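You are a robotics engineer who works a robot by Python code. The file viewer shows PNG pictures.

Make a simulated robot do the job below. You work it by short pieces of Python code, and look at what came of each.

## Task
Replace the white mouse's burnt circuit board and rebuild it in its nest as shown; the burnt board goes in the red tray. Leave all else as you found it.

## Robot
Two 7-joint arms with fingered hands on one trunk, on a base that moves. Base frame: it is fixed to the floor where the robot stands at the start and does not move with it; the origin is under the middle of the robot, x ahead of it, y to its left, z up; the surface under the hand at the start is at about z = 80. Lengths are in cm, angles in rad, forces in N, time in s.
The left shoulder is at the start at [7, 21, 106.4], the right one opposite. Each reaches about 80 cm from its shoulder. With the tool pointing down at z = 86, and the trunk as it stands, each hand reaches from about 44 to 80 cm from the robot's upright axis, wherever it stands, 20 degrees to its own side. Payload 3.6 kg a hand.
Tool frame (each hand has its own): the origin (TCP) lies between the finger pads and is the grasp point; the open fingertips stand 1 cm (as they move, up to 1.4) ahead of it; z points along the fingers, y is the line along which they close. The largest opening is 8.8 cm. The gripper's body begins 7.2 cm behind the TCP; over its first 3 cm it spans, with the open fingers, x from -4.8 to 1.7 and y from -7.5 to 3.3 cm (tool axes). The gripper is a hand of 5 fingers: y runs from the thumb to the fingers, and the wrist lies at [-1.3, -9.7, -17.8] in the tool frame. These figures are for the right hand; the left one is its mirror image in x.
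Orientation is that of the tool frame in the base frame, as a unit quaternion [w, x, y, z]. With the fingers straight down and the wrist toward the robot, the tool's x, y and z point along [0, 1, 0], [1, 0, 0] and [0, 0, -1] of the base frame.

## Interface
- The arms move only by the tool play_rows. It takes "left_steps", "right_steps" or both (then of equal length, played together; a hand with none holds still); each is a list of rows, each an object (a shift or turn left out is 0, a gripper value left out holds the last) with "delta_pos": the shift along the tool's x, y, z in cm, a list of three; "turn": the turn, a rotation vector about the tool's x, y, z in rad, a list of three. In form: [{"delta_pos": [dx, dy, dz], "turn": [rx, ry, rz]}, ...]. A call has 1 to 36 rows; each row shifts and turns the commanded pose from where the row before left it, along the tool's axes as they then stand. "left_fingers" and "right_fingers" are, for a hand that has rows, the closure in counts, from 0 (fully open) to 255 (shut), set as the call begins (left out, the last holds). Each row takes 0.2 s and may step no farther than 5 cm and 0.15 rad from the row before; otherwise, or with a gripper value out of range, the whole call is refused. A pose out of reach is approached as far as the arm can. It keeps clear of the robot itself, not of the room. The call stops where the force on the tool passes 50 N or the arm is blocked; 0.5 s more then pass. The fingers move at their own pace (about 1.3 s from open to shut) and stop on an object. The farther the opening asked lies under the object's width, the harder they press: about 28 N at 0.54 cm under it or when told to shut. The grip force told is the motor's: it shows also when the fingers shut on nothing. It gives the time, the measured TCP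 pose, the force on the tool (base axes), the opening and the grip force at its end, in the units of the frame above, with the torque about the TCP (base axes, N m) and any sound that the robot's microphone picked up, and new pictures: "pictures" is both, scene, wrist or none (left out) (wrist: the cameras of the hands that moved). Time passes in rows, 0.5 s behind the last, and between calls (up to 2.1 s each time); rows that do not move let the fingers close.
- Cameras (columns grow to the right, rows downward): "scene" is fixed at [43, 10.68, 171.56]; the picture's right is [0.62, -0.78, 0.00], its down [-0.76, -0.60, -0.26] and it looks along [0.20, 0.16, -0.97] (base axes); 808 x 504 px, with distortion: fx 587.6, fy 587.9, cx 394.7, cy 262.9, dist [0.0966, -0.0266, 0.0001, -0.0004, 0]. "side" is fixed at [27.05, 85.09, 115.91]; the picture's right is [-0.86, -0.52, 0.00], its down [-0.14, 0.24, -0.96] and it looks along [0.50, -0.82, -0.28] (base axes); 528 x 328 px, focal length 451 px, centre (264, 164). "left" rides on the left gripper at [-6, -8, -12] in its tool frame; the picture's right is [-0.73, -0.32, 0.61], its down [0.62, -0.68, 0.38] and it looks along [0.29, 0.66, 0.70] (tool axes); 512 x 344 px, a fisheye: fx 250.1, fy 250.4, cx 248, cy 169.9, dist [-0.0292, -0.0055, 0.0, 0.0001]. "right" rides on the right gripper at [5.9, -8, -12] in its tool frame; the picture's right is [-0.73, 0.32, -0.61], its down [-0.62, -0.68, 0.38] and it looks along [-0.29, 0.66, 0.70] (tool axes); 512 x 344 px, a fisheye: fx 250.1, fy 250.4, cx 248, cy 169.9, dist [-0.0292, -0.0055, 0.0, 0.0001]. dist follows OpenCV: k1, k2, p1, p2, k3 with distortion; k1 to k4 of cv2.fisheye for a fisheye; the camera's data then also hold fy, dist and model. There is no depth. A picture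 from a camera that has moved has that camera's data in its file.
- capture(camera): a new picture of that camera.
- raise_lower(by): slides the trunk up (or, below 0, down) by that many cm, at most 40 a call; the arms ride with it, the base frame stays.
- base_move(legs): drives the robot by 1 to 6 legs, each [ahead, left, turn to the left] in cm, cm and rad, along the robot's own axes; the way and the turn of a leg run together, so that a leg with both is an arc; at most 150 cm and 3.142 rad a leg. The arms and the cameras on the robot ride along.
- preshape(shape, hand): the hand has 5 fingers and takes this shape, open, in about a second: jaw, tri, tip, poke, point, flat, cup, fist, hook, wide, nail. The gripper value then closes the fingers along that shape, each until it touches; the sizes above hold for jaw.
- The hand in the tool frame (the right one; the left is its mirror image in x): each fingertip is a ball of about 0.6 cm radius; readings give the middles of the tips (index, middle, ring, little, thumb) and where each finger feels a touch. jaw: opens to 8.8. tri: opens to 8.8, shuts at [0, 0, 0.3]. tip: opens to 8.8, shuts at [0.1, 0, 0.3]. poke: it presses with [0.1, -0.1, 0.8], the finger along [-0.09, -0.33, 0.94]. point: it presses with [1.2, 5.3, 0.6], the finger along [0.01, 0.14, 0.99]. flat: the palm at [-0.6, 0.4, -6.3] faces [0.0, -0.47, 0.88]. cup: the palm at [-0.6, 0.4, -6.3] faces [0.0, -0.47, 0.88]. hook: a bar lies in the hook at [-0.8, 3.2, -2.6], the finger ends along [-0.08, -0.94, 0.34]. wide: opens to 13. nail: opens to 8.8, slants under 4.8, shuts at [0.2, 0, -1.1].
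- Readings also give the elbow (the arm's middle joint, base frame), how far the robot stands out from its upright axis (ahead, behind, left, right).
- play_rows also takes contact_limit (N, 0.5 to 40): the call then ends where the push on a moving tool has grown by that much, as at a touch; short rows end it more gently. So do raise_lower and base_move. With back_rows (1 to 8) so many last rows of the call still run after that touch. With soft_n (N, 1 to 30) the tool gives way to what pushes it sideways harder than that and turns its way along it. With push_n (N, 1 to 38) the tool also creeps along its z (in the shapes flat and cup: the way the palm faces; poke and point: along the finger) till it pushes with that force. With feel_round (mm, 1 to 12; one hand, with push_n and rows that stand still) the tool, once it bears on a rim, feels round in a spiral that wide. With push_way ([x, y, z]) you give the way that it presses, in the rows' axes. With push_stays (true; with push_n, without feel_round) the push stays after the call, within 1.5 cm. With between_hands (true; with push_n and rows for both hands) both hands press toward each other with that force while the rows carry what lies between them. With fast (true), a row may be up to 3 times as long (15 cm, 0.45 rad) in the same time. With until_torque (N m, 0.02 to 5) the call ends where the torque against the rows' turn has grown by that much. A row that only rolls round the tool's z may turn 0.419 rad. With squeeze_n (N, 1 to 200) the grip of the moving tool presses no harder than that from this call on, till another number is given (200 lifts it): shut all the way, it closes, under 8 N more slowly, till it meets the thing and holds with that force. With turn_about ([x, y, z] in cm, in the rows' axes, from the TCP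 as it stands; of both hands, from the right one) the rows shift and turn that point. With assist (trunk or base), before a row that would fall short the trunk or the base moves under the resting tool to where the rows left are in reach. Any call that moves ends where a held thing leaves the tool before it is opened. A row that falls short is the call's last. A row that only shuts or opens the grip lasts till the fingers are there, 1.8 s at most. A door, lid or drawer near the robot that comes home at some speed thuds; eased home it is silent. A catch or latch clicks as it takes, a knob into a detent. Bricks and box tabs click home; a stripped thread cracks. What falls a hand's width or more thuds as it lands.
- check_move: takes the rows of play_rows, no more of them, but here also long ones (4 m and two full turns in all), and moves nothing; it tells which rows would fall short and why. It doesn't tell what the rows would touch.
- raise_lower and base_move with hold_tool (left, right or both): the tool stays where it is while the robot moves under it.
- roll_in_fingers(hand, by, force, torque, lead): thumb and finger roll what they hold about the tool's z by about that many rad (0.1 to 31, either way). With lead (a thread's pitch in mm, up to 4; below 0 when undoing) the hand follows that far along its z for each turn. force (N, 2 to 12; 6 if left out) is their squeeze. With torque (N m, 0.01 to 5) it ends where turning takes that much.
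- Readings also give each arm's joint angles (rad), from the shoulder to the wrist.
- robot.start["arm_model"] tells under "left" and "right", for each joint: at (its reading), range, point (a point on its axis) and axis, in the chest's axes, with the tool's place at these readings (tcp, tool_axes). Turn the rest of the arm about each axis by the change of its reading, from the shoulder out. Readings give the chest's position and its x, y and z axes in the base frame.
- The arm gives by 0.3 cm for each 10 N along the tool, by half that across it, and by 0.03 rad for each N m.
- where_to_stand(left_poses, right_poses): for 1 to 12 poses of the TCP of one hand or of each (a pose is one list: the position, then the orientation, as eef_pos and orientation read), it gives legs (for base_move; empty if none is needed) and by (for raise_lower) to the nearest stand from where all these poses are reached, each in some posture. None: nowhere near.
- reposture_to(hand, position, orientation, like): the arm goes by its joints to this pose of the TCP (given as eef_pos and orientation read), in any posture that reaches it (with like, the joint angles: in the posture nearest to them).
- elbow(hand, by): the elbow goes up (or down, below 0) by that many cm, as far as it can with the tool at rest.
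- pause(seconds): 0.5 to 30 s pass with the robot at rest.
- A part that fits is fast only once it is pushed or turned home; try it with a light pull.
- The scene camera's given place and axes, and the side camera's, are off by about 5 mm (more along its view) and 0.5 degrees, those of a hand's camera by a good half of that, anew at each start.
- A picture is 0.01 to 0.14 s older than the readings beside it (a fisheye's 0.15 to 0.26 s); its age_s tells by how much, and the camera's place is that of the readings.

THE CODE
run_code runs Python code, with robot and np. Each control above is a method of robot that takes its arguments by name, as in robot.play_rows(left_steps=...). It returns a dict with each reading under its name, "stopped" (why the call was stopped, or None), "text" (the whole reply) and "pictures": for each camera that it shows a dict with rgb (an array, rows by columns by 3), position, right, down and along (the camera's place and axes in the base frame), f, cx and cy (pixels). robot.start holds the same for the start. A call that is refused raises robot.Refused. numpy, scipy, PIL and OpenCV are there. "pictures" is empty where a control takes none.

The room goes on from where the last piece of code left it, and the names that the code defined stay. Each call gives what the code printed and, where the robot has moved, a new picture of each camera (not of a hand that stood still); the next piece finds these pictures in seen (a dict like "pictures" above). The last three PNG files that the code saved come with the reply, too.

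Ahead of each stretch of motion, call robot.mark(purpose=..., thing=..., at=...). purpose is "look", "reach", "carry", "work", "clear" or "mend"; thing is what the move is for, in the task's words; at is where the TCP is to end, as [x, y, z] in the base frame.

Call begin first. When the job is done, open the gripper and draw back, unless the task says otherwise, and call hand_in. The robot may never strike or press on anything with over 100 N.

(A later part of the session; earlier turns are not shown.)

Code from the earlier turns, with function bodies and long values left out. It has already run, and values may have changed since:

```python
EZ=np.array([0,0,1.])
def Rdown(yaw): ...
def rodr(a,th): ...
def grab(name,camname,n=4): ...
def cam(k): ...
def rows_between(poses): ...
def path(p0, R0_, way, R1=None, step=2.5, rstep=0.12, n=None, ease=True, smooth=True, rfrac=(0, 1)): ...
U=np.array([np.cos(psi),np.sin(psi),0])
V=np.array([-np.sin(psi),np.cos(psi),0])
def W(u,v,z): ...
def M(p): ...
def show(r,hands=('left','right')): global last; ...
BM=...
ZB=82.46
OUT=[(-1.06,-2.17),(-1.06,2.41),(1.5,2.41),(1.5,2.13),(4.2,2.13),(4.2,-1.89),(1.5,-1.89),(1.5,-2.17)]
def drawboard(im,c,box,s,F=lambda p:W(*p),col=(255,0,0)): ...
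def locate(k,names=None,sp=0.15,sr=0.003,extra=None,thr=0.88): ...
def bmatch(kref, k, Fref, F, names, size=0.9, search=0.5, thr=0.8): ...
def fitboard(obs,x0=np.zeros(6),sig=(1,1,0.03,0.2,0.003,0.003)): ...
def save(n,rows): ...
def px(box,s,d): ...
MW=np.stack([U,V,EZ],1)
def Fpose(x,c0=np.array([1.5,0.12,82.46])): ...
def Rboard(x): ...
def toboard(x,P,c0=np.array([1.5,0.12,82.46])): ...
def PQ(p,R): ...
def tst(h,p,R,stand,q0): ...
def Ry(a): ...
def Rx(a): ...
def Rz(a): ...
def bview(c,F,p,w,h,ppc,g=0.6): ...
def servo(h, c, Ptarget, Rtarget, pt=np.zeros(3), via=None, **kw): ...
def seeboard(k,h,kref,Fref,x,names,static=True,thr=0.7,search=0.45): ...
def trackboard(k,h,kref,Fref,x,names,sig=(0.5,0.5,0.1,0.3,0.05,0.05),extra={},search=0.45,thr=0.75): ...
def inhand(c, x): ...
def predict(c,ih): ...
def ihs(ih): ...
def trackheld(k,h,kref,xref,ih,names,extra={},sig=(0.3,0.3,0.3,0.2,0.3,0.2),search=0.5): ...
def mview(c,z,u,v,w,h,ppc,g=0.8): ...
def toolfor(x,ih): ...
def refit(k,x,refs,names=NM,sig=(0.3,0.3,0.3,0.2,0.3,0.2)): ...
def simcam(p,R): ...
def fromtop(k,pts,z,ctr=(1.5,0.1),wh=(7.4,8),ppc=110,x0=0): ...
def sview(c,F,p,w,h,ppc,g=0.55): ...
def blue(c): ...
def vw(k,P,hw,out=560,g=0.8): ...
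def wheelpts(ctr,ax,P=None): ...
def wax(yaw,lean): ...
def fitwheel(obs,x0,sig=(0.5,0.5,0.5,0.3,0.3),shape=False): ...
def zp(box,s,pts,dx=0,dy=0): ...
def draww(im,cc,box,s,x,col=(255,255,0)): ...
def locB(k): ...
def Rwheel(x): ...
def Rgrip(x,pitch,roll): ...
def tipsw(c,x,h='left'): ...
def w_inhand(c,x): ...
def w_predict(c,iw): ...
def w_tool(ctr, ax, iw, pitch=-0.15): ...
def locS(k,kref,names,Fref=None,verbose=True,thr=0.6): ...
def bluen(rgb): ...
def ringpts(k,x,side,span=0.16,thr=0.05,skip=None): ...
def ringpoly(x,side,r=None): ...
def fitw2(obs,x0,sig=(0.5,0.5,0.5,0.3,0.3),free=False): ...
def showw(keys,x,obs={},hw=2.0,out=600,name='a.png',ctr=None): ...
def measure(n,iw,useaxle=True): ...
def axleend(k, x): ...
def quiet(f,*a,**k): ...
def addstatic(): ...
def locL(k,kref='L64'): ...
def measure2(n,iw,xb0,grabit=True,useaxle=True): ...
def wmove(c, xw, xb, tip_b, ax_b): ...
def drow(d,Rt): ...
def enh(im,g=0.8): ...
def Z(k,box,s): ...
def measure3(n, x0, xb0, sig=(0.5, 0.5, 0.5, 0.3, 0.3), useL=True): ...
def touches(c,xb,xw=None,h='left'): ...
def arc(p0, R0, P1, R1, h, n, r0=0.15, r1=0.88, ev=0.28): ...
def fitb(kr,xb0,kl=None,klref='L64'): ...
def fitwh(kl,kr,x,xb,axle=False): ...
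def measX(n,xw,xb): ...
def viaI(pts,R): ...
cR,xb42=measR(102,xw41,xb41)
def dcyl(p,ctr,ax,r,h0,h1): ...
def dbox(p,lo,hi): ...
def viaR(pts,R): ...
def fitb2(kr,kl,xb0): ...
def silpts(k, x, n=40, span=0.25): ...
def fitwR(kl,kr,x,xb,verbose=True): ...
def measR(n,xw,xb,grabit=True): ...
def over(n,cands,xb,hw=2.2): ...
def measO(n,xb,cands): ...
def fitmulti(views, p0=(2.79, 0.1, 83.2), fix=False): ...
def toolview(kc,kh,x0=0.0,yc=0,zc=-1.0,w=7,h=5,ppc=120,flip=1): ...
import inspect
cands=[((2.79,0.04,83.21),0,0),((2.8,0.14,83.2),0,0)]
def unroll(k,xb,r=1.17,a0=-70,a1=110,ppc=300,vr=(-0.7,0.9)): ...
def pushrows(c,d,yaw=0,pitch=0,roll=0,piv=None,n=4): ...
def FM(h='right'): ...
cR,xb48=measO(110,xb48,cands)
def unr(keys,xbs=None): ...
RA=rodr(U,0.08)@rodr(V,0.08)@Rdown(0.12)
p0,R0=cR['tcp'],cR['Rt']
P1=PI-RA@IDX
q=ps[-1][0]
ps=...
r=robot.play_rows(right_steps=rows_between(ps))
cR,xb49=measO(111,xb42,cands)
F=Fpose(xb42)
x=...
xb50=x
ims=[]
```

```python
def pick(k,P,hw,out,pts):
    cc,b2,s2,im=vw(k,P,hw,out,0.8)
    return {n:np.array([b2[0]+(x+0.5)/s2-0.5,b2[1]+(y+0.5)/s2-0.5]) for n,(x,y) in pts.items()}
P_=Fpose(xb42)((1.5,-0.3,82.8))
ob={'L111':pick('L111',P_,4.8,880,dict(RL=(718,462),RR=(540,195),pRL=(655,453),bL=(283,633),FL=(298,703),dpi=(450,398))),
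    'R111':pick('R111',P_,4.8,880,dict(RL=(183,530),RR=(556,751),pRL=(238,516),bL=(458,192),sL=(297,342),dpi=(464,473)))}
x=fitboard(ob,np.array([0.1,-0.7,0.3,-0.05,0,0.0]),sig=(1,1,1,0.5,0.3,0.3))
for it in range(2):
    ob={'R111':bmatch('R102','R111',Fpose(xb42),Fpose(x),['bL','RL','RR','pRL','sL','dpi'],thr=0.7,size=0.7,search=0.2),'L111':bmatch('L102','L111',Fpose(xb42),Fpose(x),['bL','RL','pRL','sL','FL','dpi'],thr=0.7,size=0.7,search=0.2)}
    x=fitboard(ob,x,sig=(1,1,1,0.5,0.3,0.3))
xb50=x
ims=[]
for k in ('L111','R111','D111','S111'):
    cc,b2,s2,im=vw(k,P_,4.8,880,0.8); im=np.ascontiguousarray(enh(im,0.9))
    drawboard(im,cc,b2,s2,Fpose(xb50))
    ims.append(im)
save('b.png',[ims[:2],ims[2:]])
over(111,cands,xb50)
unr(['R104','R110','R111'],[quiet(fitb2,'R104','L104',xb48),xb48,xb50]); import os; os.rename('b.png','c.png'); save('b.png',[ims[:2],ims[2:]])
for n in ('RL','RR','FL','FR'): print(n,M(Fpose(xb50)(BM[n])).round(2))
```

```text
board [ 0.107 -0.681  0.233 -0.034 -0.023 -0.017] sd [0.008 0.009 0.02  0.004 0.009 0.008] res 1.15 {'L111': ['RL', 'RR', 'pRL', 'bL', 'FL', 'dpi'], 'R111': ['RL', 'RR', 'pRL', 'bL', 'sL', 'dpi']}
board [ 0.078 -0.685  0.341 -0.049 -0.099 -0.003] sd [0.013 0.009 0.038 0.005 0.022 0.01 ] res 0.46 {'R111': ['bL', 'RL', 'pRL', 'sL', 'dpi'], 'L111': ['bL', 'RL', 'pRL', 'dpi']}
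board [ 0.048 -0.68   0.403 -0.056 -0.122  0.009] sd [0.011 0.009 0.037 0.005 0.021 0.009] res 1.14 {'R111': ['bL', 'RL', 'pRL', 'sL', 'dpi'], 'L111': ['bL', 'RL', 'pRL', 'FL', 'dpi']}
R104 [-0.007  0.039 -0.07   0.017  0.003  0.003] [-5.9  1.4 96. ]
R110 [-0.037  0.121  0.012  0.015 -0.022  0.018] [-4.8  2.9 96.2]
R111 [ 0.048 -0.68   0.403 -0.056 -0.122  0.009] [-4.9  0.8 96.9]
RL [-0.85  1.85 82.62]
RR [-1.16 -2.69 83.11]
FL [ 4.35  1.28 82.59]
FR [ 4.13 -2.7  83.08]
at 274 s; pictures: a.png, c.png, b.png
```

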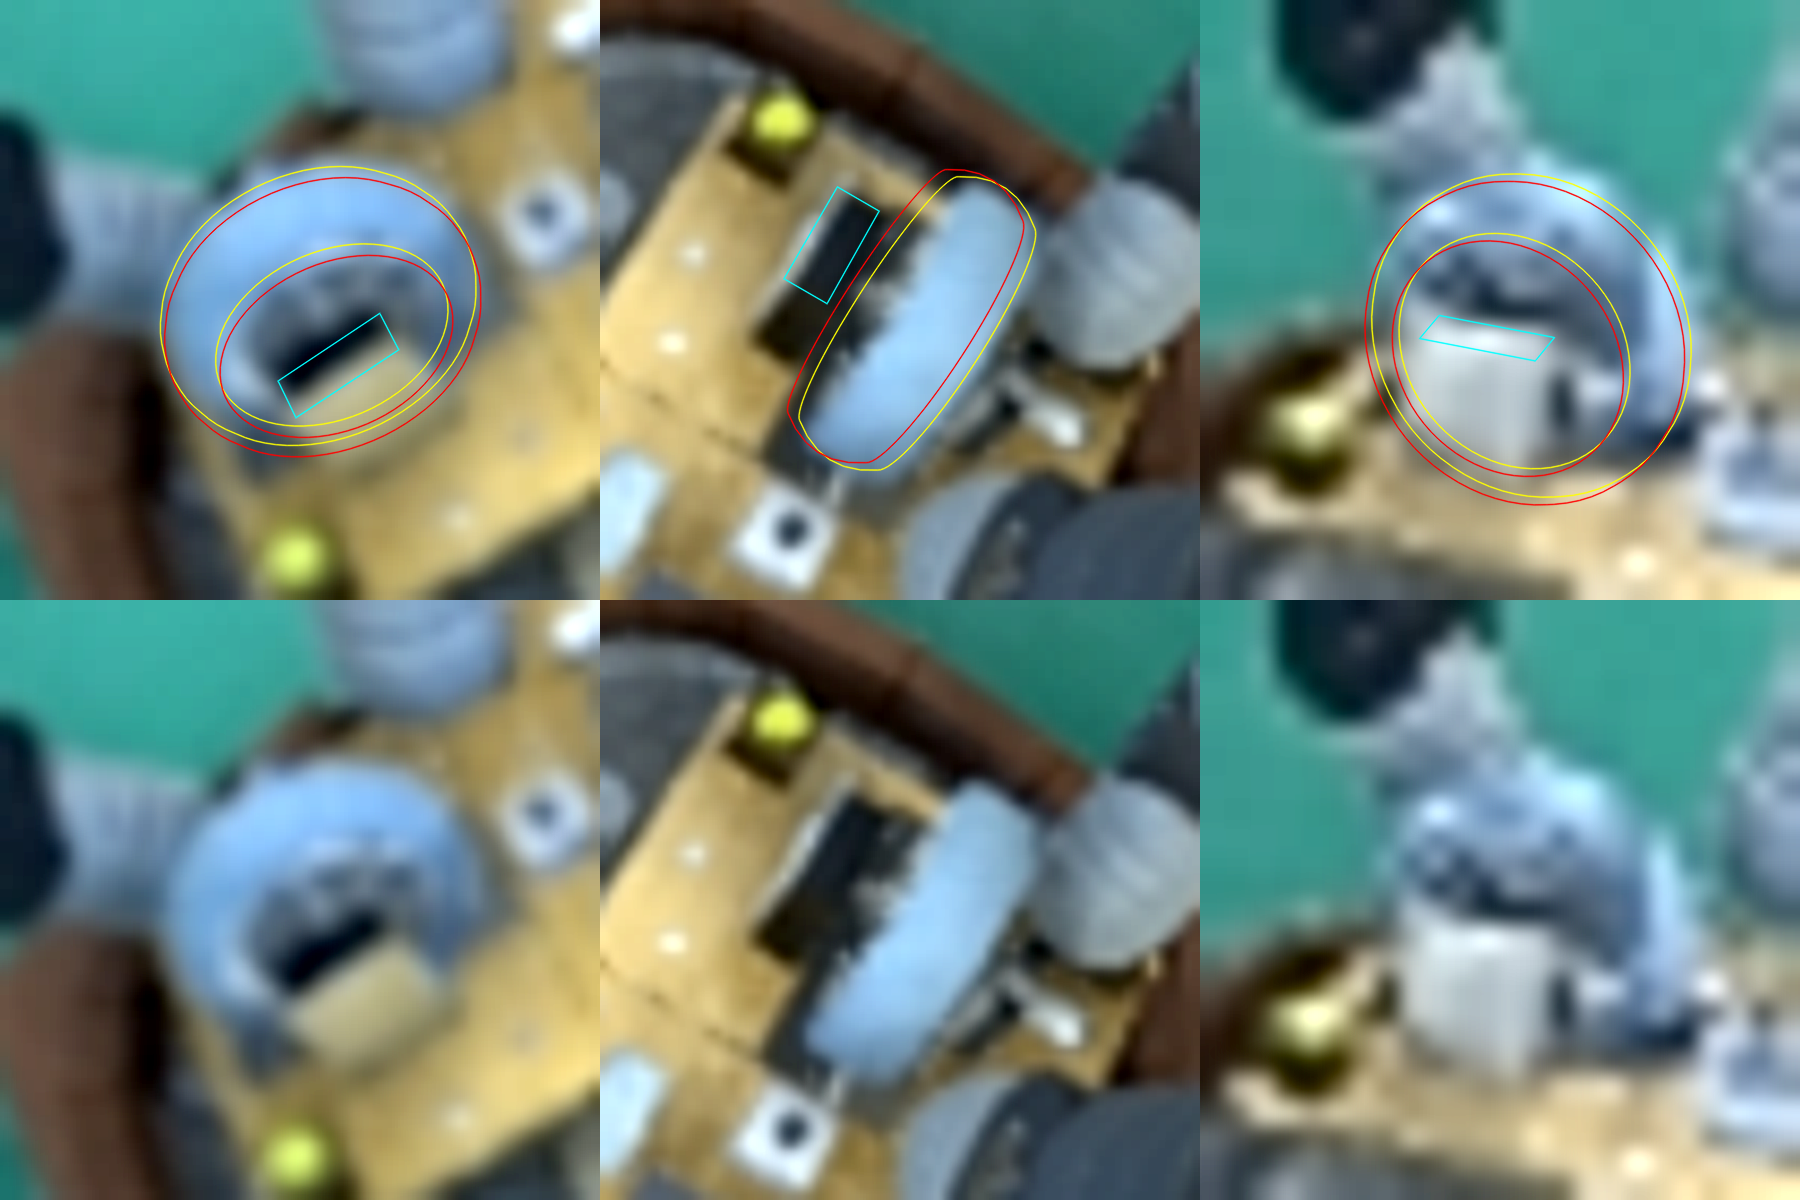

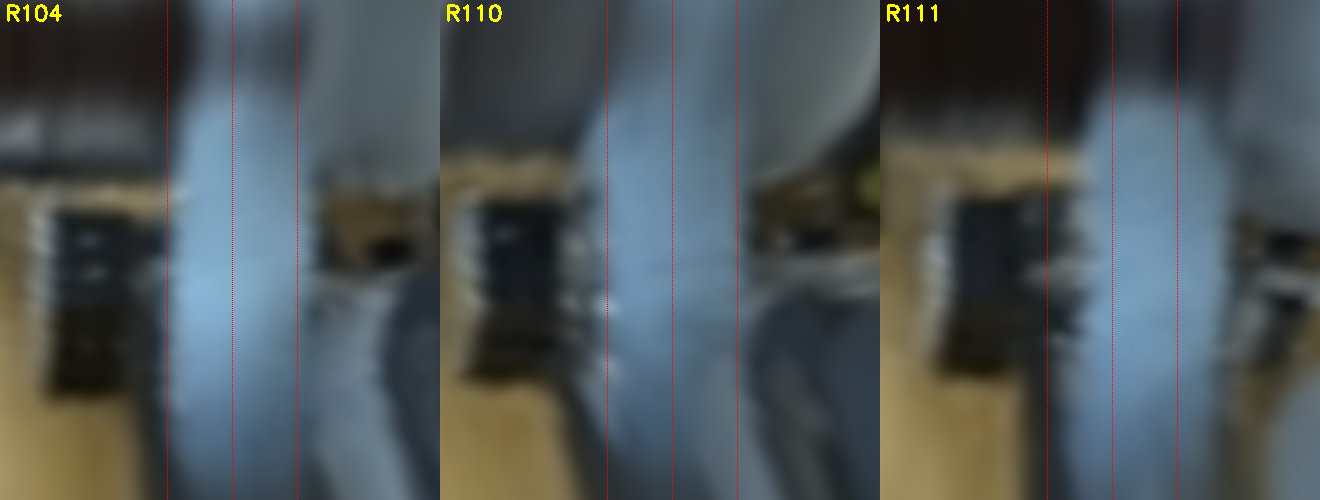

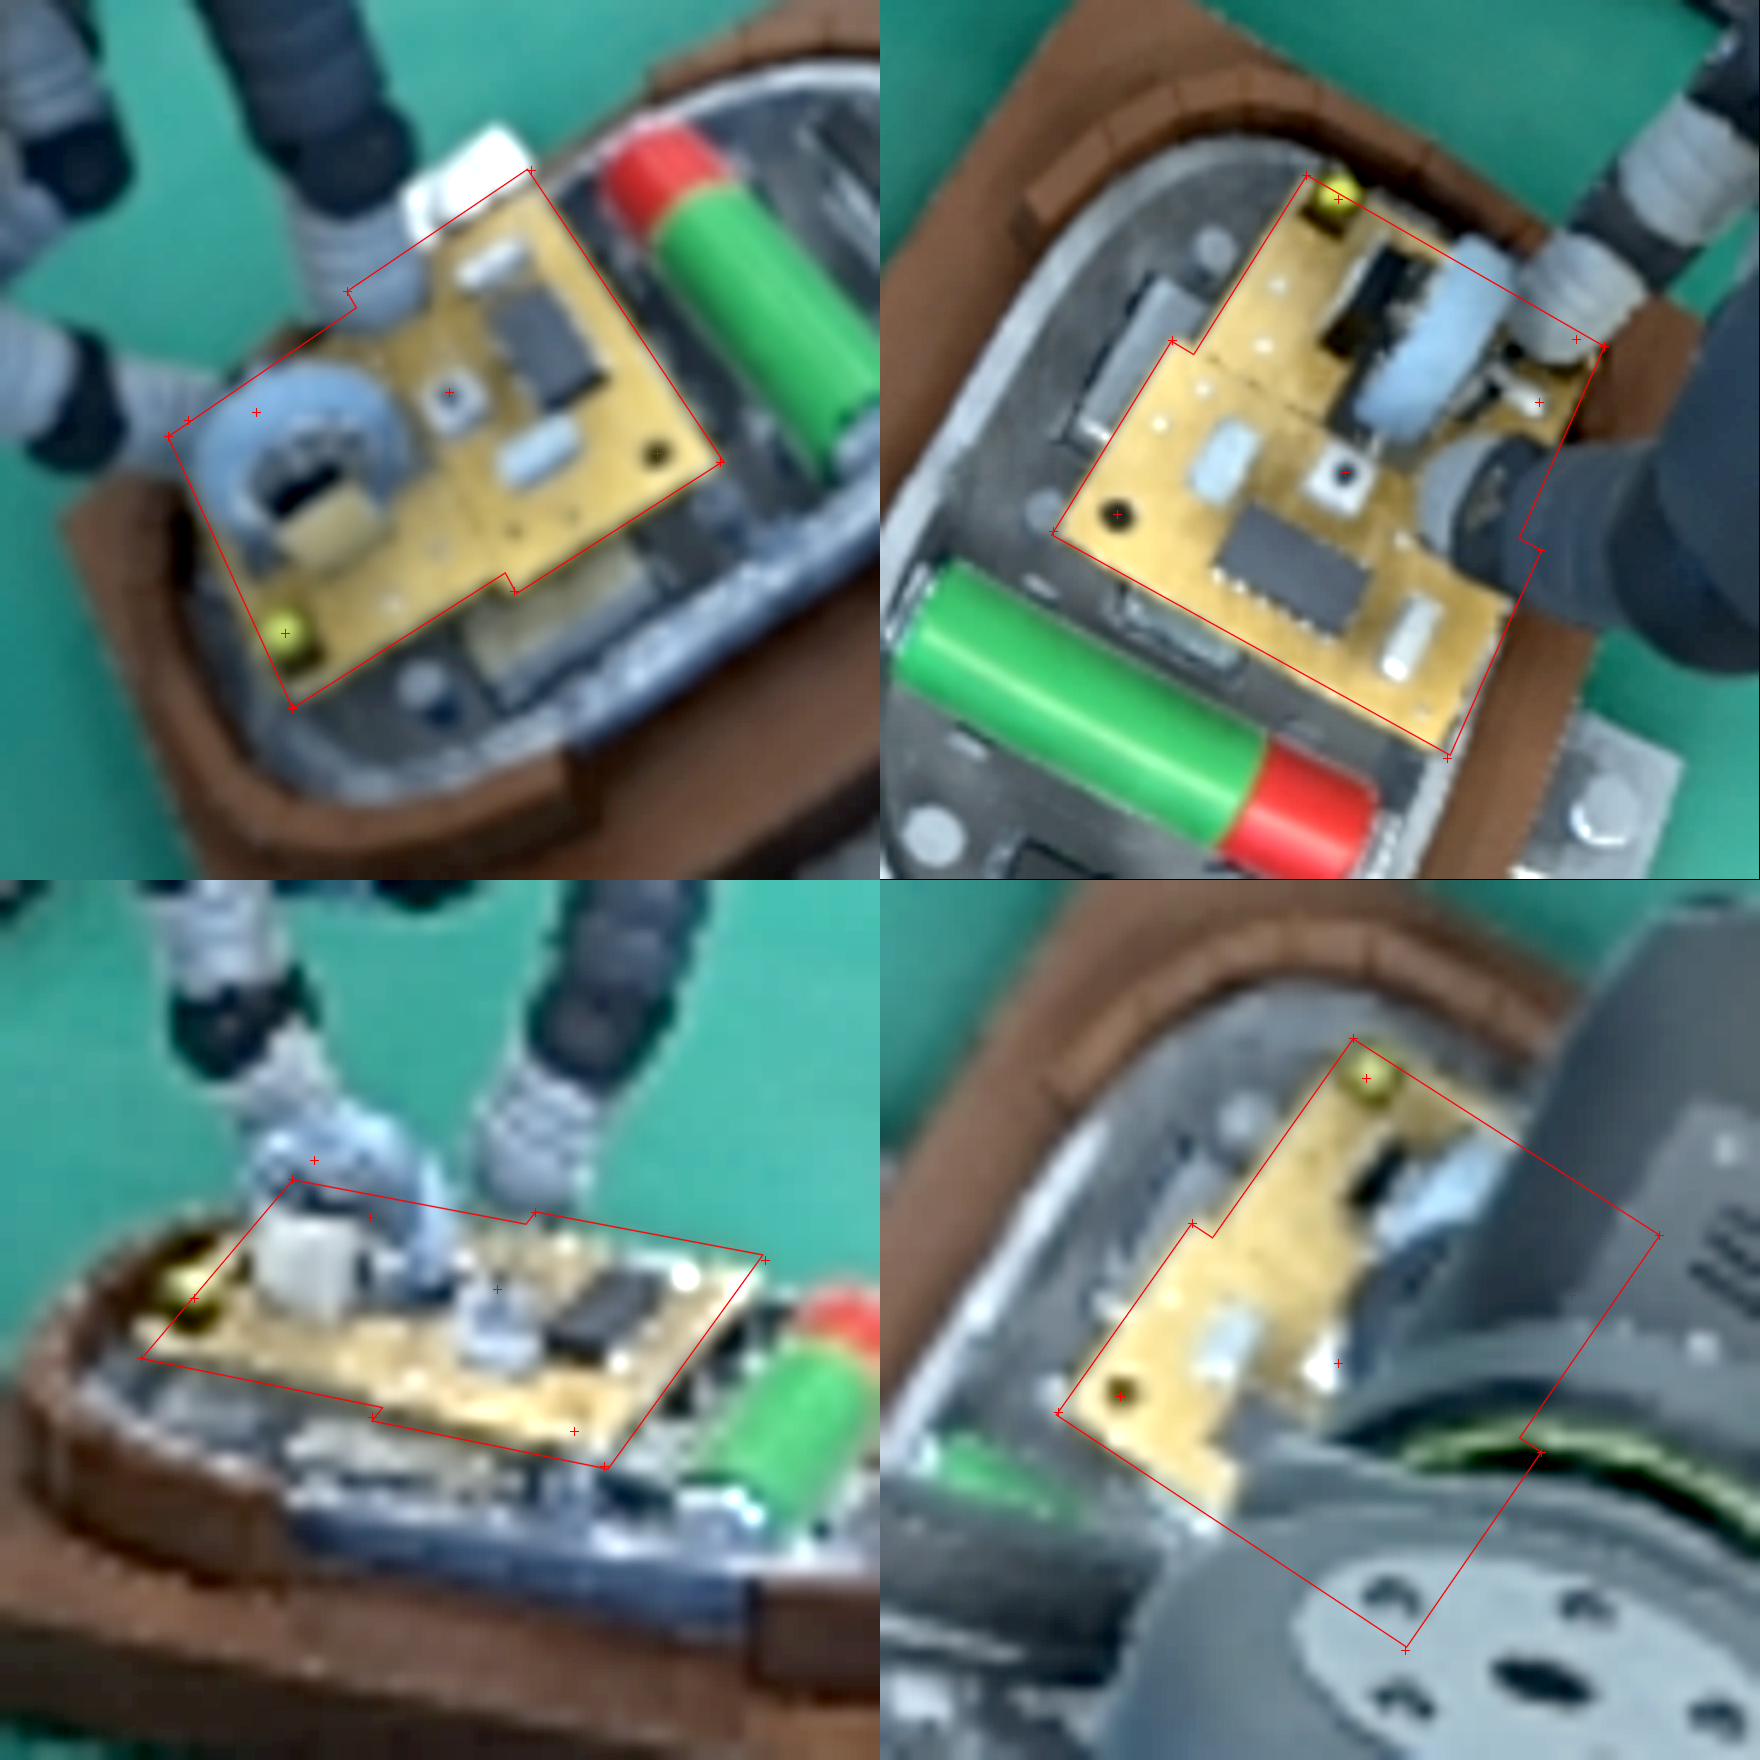

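```python
x0=np.array([0.107,-0.681,0.25,-0.04,-0.03,-0.012])
ims=[]
for k in ('L111','R111'):
    ims.append(bview(cam(k),Fpose(x0),(1.5,0.1,82.46),6.0,7.0,148,0.8))
save('a.png',[ims])
ims=[]
for k in ('L102','R102'):
    ims.append(bview(cam(k),Fpose(xb42),(1.5,0.1,82.46),6.0,7.0,148,0.8))
save('b.png',[ims])
ims=[]
for k in ('L40','R40','L41','R42'):
    try:
        cc,b2,s2,im=vw(k,W(1.5,0,82.3),4.2,880,0.7); ims.append(np.ascontiguousarray(enh(im,0.9)))
    except Exception as e: print(k,e)
save('c.png',[ims[:2],ims[2:]])
```

```text
code141:3: RuntimeWarning: invalid value encountered in divide
  im=im.astype(float); lo,hi=np.percentile(im,[0.5,99.5]); return np.ascontiguousarray((np.clip((im-lo)/(hi-lo),0,1)**g*255).astype(np.uint8))
code141:3: RuntimeWarning: invalid value encountered in cast
  im=im.astype(float); lo,hi=np.percentile(im,[0.5,99.5]); return np.ascontiguousarray((np.clip((im-lo)/(hi-lo),0,1)**g*255).astype(np.uint8))
at 274 s; pictures: a.png, b.png, c.png
```

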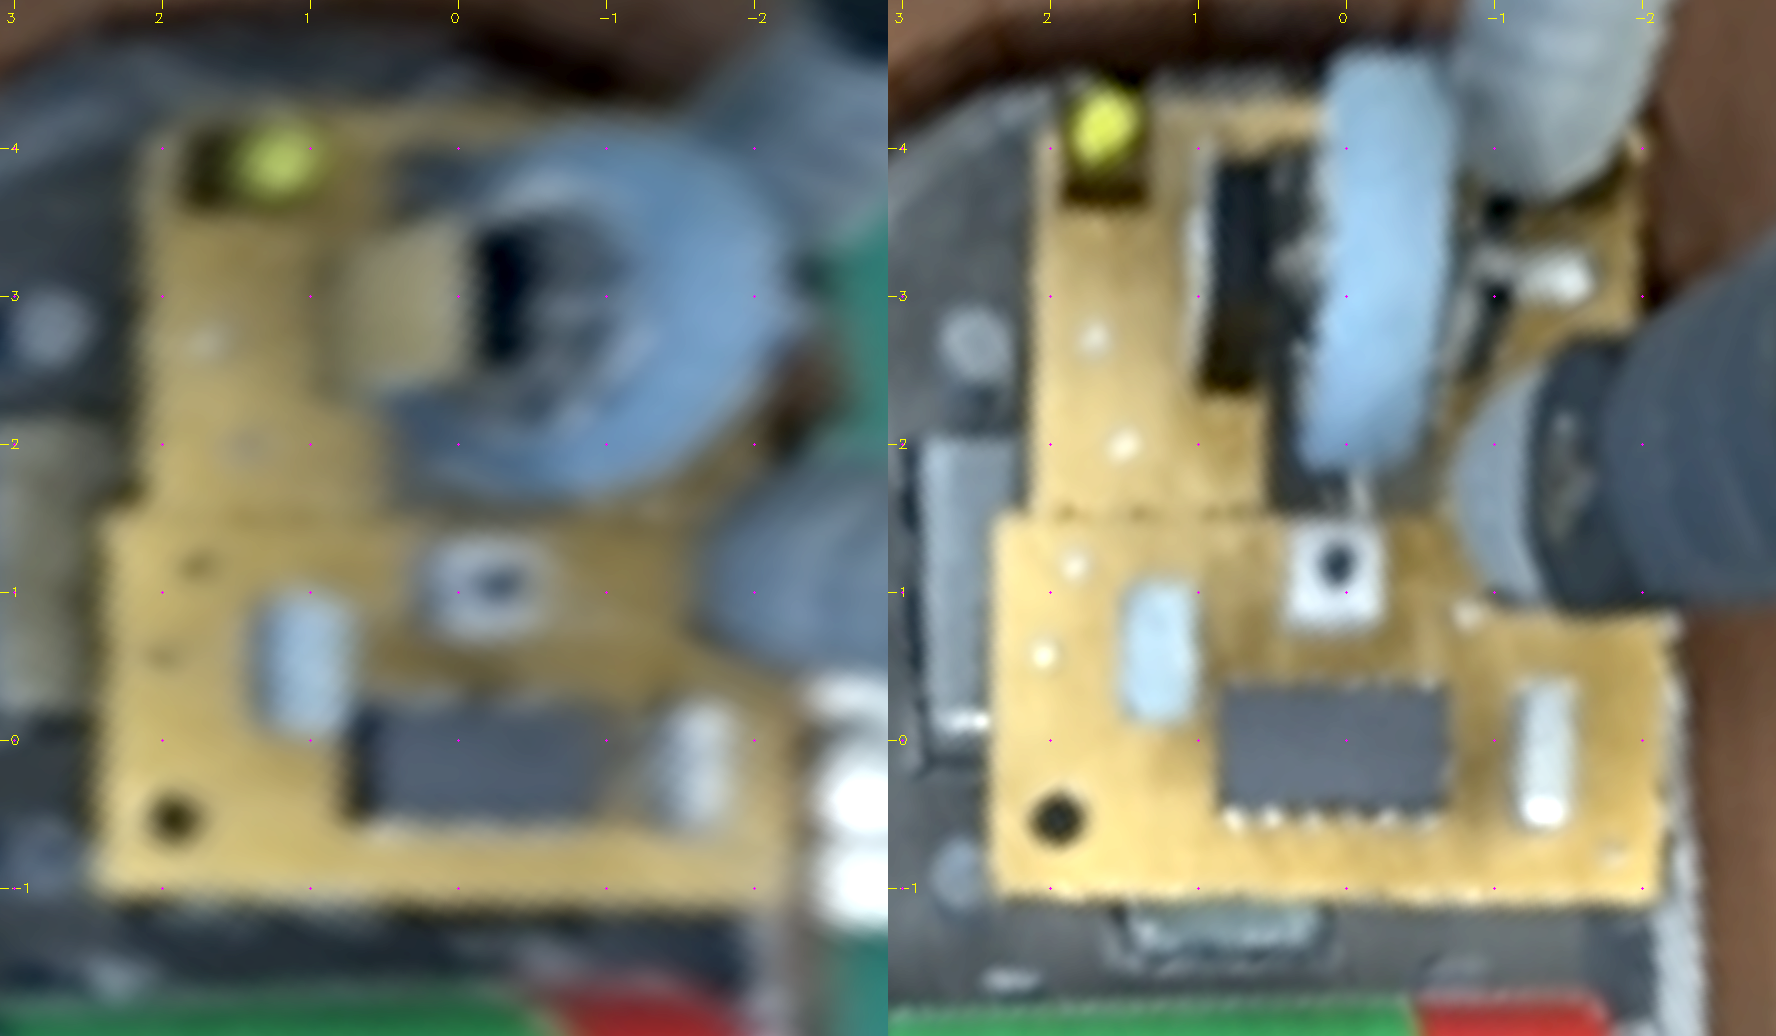

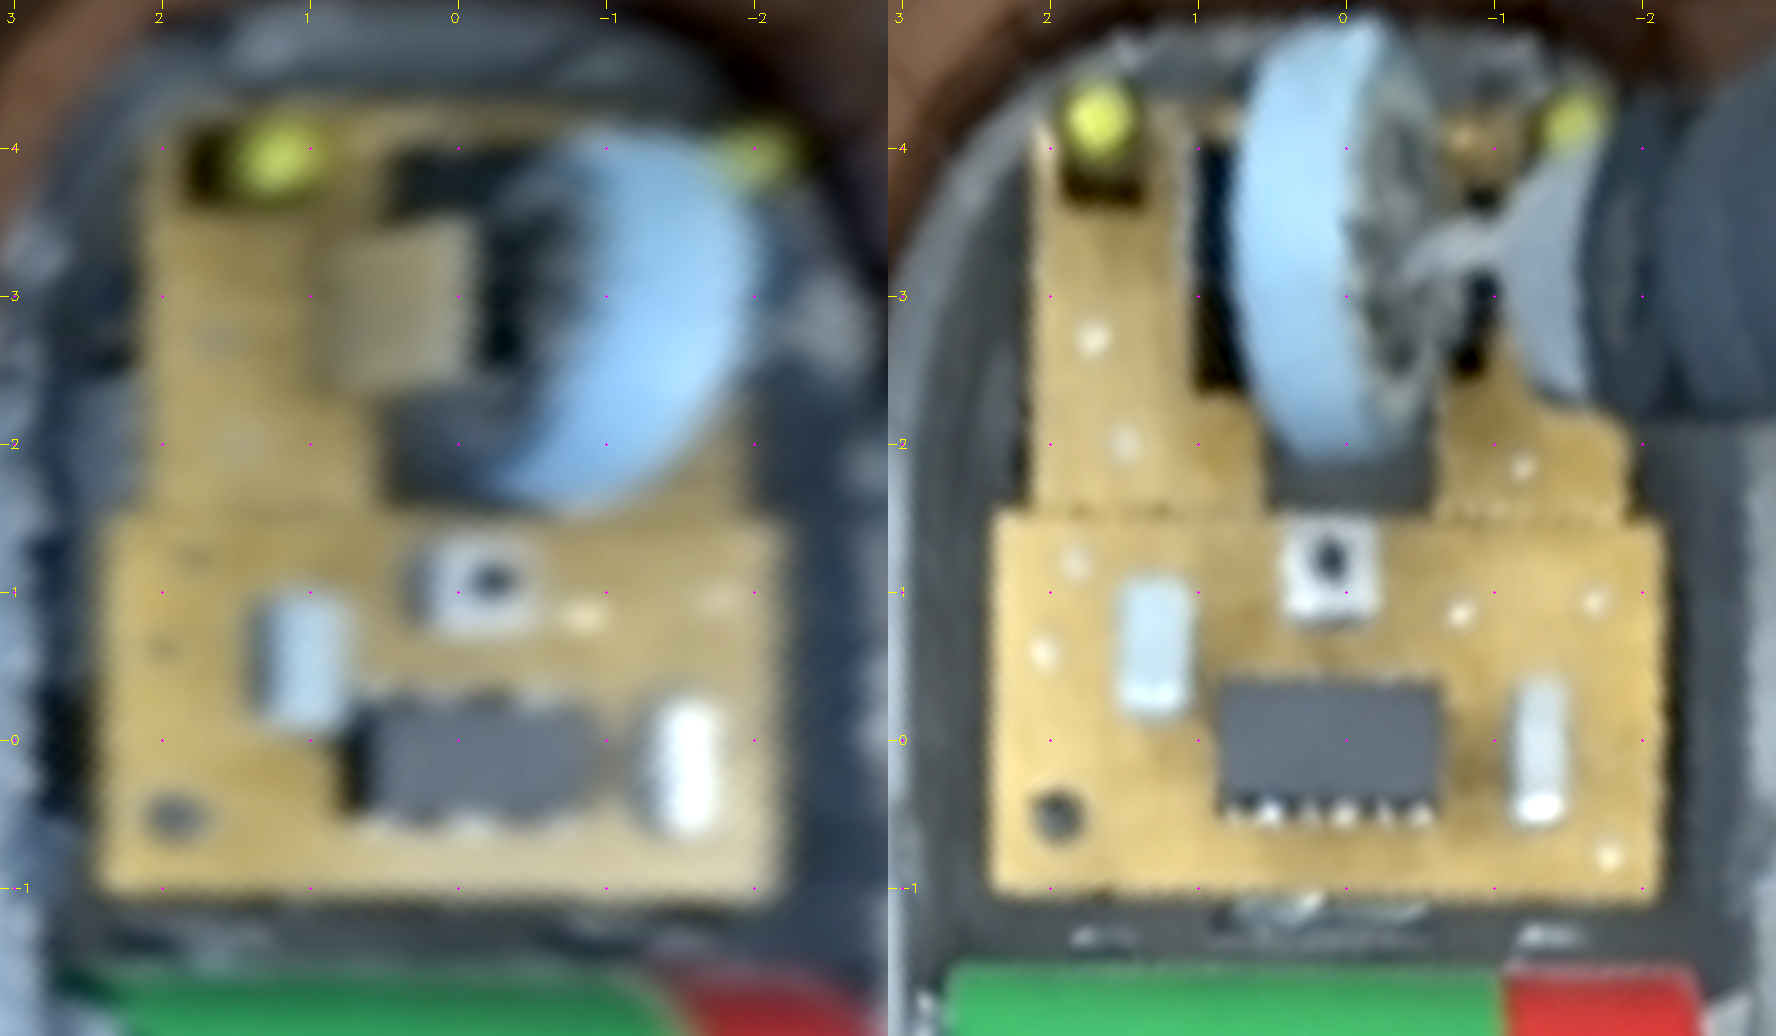

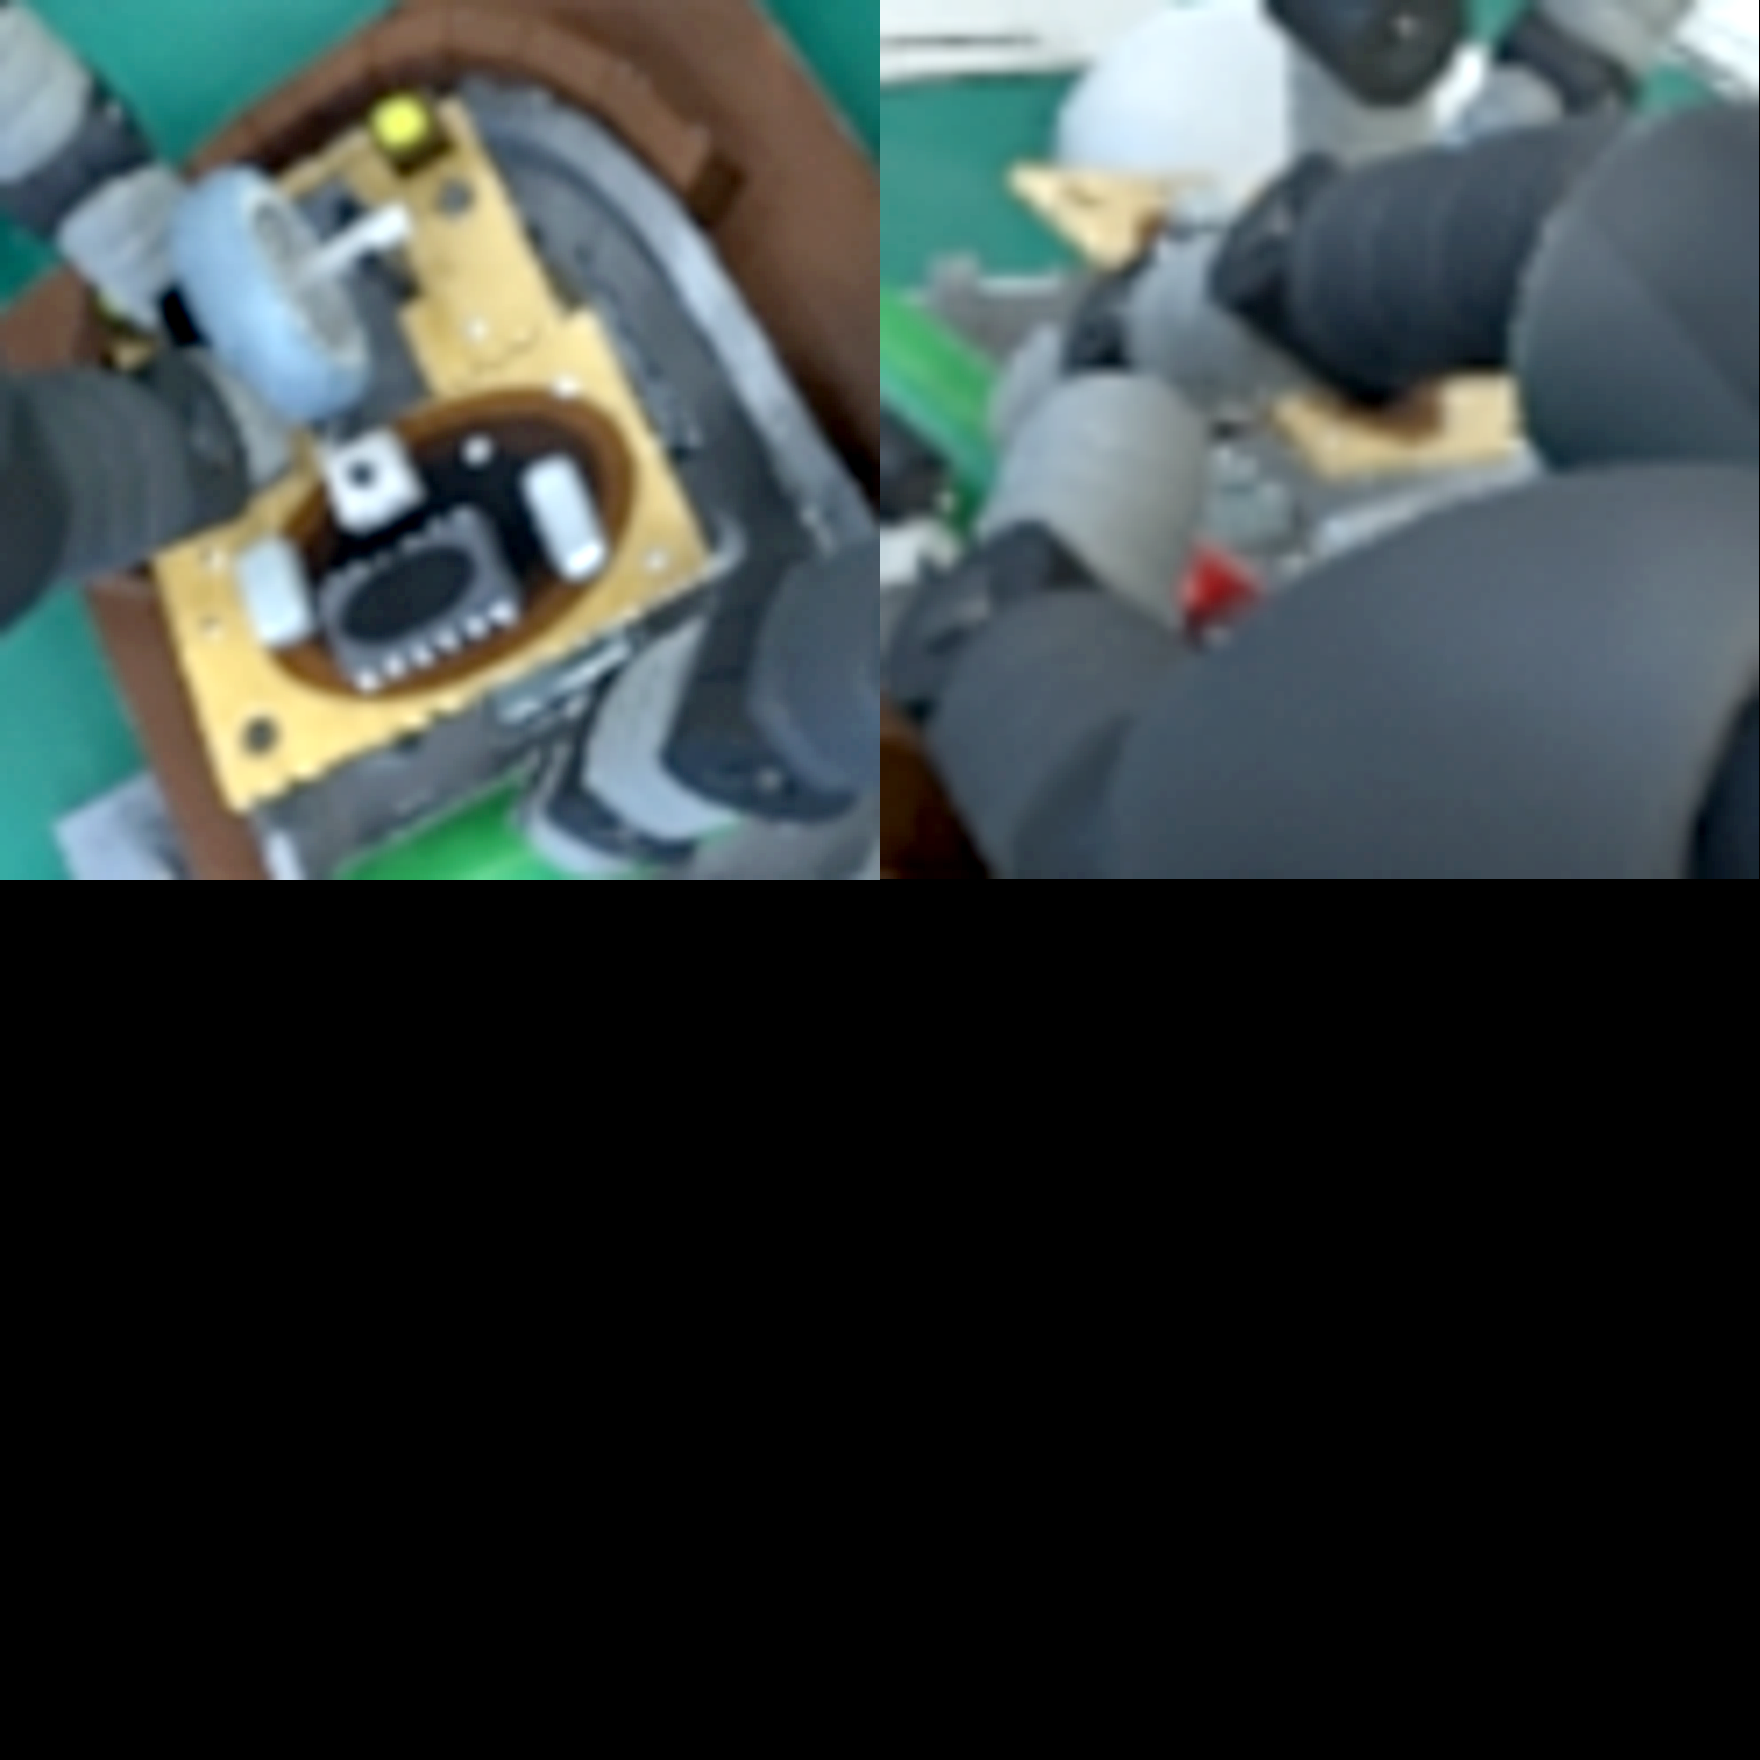

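```python
xb50=np.array([0.09,-0.68,0.31,-0.045,-0.06,-0.01])
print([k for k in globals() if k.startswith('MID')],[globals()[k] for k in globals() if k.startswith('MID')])
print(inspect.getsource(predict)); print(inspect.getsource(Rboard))
IDX=np.array([-0.03,1.25,0.37]); THB=np.array([0,-1.28,0.22]); MIDR=(IDX+THB)/2
print('now',toboard(xb50,cR['tcp']+cR['Rt']@IDX).round(2),toboard(xb50,cR['tcp']+cR['Rt']@THB).round(2))
print((MW.T@cR['Rt']).round(3))
print(fitmulti({'L111':(xb50,1,False),'R111':(xb50,-1,True)},p0=(2.8,-0.15,83.2)))
over(111,[((2.8,-0.15,83.2),0,0),((2.8,0.05,83.2),0,0)],xb50)
print(last['text'])
```

```text
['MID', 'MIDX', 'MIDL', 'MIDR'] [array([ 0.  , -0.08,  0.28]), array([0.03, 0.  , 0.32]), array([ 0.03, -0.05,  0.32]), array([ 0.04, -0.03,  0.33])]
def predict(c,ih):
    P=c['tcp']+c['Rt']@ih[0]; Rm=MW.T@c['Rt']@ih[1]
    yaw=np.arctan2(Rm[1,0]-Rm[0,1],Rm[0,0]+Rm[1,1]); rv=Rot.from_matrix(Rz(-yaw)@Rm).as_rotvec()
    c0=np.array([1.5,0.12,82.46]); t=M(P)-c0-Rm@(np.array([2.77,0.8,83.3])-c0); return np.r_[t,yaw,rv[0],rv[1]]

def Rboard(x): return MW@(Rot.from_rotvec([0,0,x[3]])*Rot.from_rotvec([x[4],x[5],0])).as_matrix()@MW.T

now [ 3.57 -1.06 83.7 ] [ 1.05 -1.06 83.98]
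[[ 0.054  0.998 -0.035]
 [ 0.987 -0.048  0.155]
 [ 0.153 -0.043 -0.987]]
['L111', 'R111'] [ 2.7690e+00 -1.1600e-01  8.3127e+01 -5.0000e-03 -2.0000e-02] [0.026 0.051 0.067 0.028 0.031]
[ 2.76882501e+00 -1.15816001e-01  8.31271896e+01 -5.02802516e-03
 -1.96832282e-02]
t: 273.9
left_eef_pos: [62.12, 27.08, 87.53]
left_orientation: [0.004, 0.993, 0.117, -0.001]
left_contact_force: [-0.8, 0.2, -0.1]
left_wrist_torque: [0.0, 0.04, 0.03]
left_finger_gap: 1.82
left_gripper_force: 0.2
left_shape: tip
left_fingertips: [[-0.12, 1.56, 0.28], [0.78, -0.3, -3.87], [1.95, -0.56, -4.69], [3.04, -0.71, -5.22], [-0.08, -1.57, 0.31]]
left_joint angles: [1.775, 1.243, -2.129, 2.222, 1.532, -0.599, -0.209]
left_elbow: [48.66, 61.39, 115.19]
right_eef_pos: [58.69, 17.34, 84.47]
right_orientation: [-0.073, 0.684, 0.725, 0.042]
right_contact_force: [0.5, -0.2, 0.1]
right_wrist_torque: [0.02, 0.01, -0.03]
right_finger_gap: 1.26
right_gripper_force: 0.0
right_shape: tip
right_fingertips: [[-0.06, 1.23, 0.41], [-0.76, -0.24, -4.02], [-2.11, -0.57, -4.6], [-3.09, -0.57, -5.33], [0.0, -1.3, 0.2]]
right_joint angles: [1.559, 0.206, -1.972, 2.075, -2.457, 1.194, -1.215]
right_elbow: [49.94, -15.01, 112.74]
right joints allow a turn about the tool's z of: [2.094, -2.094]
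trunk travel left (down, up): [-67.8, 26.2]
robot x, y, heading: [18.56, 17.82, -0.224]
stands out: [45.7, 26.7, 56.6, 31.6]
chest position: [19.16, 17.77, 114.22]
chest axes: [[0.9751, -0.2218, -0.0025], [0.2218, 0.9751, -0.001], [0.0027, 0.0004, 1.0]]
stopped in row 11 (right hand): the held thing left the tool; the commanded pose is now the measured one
at 274 s; pictures: a.png
```

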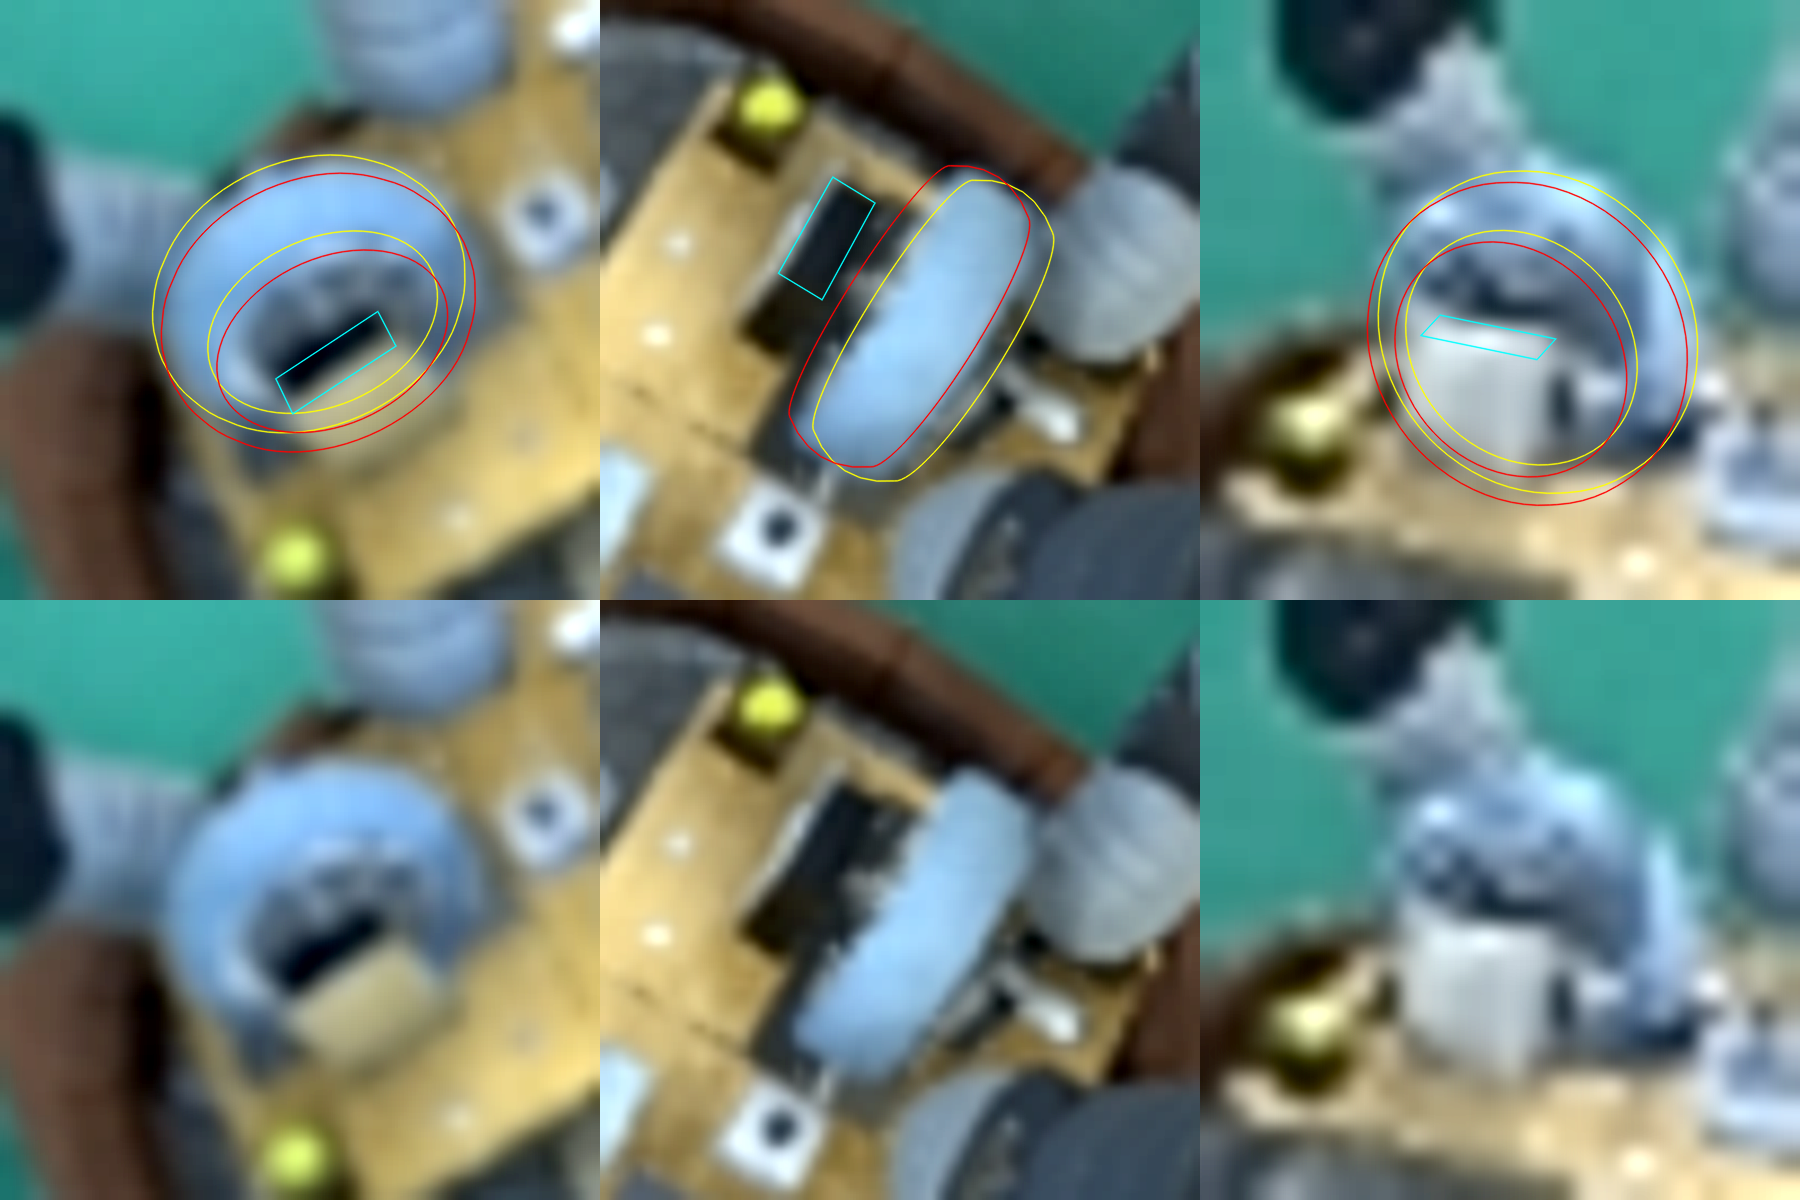

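```python
F=Fpose(xb50)
RF=rodr(EZ,-0.045)@rodr(U,0.08)@rodr(V,-0.04)@Rdown(0.12)
p0,R0=cR['tcp'],cR['Rt']
Pg=F((2.81,-0.86,83.47))-RF@MIDR
Pv=F((2.83,-1.1,83.72))-RF@MIDR
ps=path(p0,R0,[Pv,Pg],RF,n=6,rfrac=(0,0.8))
for p,Rr in ps: print(toboard(xb50,p+Rr@IDX).round(2),toboard(xb50,p+Rr@THB).round(2))
robot.mark(purpose='mend',thing='new circuit board',at=[float(a) for a in Pg])
r=robot.play_rows(right_steps=rows_between(ps),contact_limit=3); show(r,('right',)); FM()
def fitb3(kr,kl,x0,sig=(0.5,0.5,0.15,0.2,0.05,0.05),search=0.35,ref=None):
    x=np.array(x0,float)
    for it in range(3):
        ob={kr:bmatch('R102',kr,Fpose(xb42),Fpose(x),['bL','RL','RR','pRL','sL','dpi'],thr=0.7,size=0.8,search=search if it==0 else 0.2),
            kl:bmatch('L102',kl,Fpose(xb42),Fpose(x),['bL','RL','pRL','sL','dpi'],thr=0.7,size=0.8,search=search if it==0 else 0.2)}
        x=(quiet if it<2 else (lambda f,*a,**k:f(*a,**k)))(fitboard,ob,x0,sig=sig)
    return x
def meas2(n,x0,cands=cands,**kw):
    kl,kr,kd='L%d'%n,'R%d'%n,'D%d'%n
    grab(kl,'left',n=8); grab(kr,'right',n=8); grab(kd,'side',n=6)
    locate(kl); c=locate(kr); x=fitb3(kr,kl,x0,**kw)
    print('tips',[toboard(x,c['tcp']+c['Rt']@np.array(last['right_fingertips'][i])).round(2).tolist() for i in (0,4)]); touches(c,x,h='right')
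    over(n,cands,x)
    save('b.png',[[bview(cam(k),Fpose(x),(1.5,0.1,82.46),6.0,7.0,148,0.8) for k in (kl,kr)]])
    return c,x
cR,xb51=meas2(112,xb50)
```

```text
[ 3.57 -1.06 83.7 ] [ 1.05 -1.06 83.98]
[ 3.66 -1.07 83.69] [ 1.14 -1.06 83.95]
[ 3.8  -1.08 83.68] [ 1.28 -1.07 83.89]
[ 3.97 -1.08 83.66] [ 1.44 -1.07 83.81]
[ 4.08 -1.02 83.58] [ 1.54 -1.   83.68]
[ 4.08 -0.93 83.49] [ 1.55 -0.91 83.57]
[ 4.08 -0.87 83.43] [ 1.54 -0.85 83.51]
t 275.3 stopped: None
  right [59.15, 17.42, 84.17] M [ 2.91 -1.76 84.17] [-0.019, 0.683, 0.729, 0.047] F [-0.6, -0.8, 1.0] T [-0.01, 0.01, 0.01] gap 1.27 grip 0.1 q [1.562, 0.147, -2.002, 2.07, -2.529, 1.286, -1.183]
F(M) [-0.7 -0.7  1. ] T(M) [-0.009  0.011  0.01 ]
L112 9 med 0.27 corr [ 0.032 -0.108 -0.102 -0.003 -0.002  0.002] sd [0.01 0.02 0.02] tcp M [ 7.04  7.4  87.42]
R112 18 med 0.18 corr [ 0.042  0.23  -0.016  0.001  0.    -0.003] sd [0.01 0.01 0.02] tcp M [ 2.92 -1.6  84.28]
board [ 0.058 -0.698  0.277 -0.017 -0.217  0.053] sd [0.011 0.01  0.028 0.005 0.014 0.009] res 0.96 {'R112': ['bL', 'RL', 'RR', 'pRL', 'sL', 'dpi'], 'L112': ['bL', 'RL', 'pRL', 'dpi']}
tips [[4.06, -1.19, 83.52], [1.53, -1.06, 83.52]]
0 tip [-0.06, 1.23, 0.41] touch None 
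4 tip [0.0, -1.3, 0.2] touch None
at 276 s; pictures: scene, right, side, a.png, b.png
```

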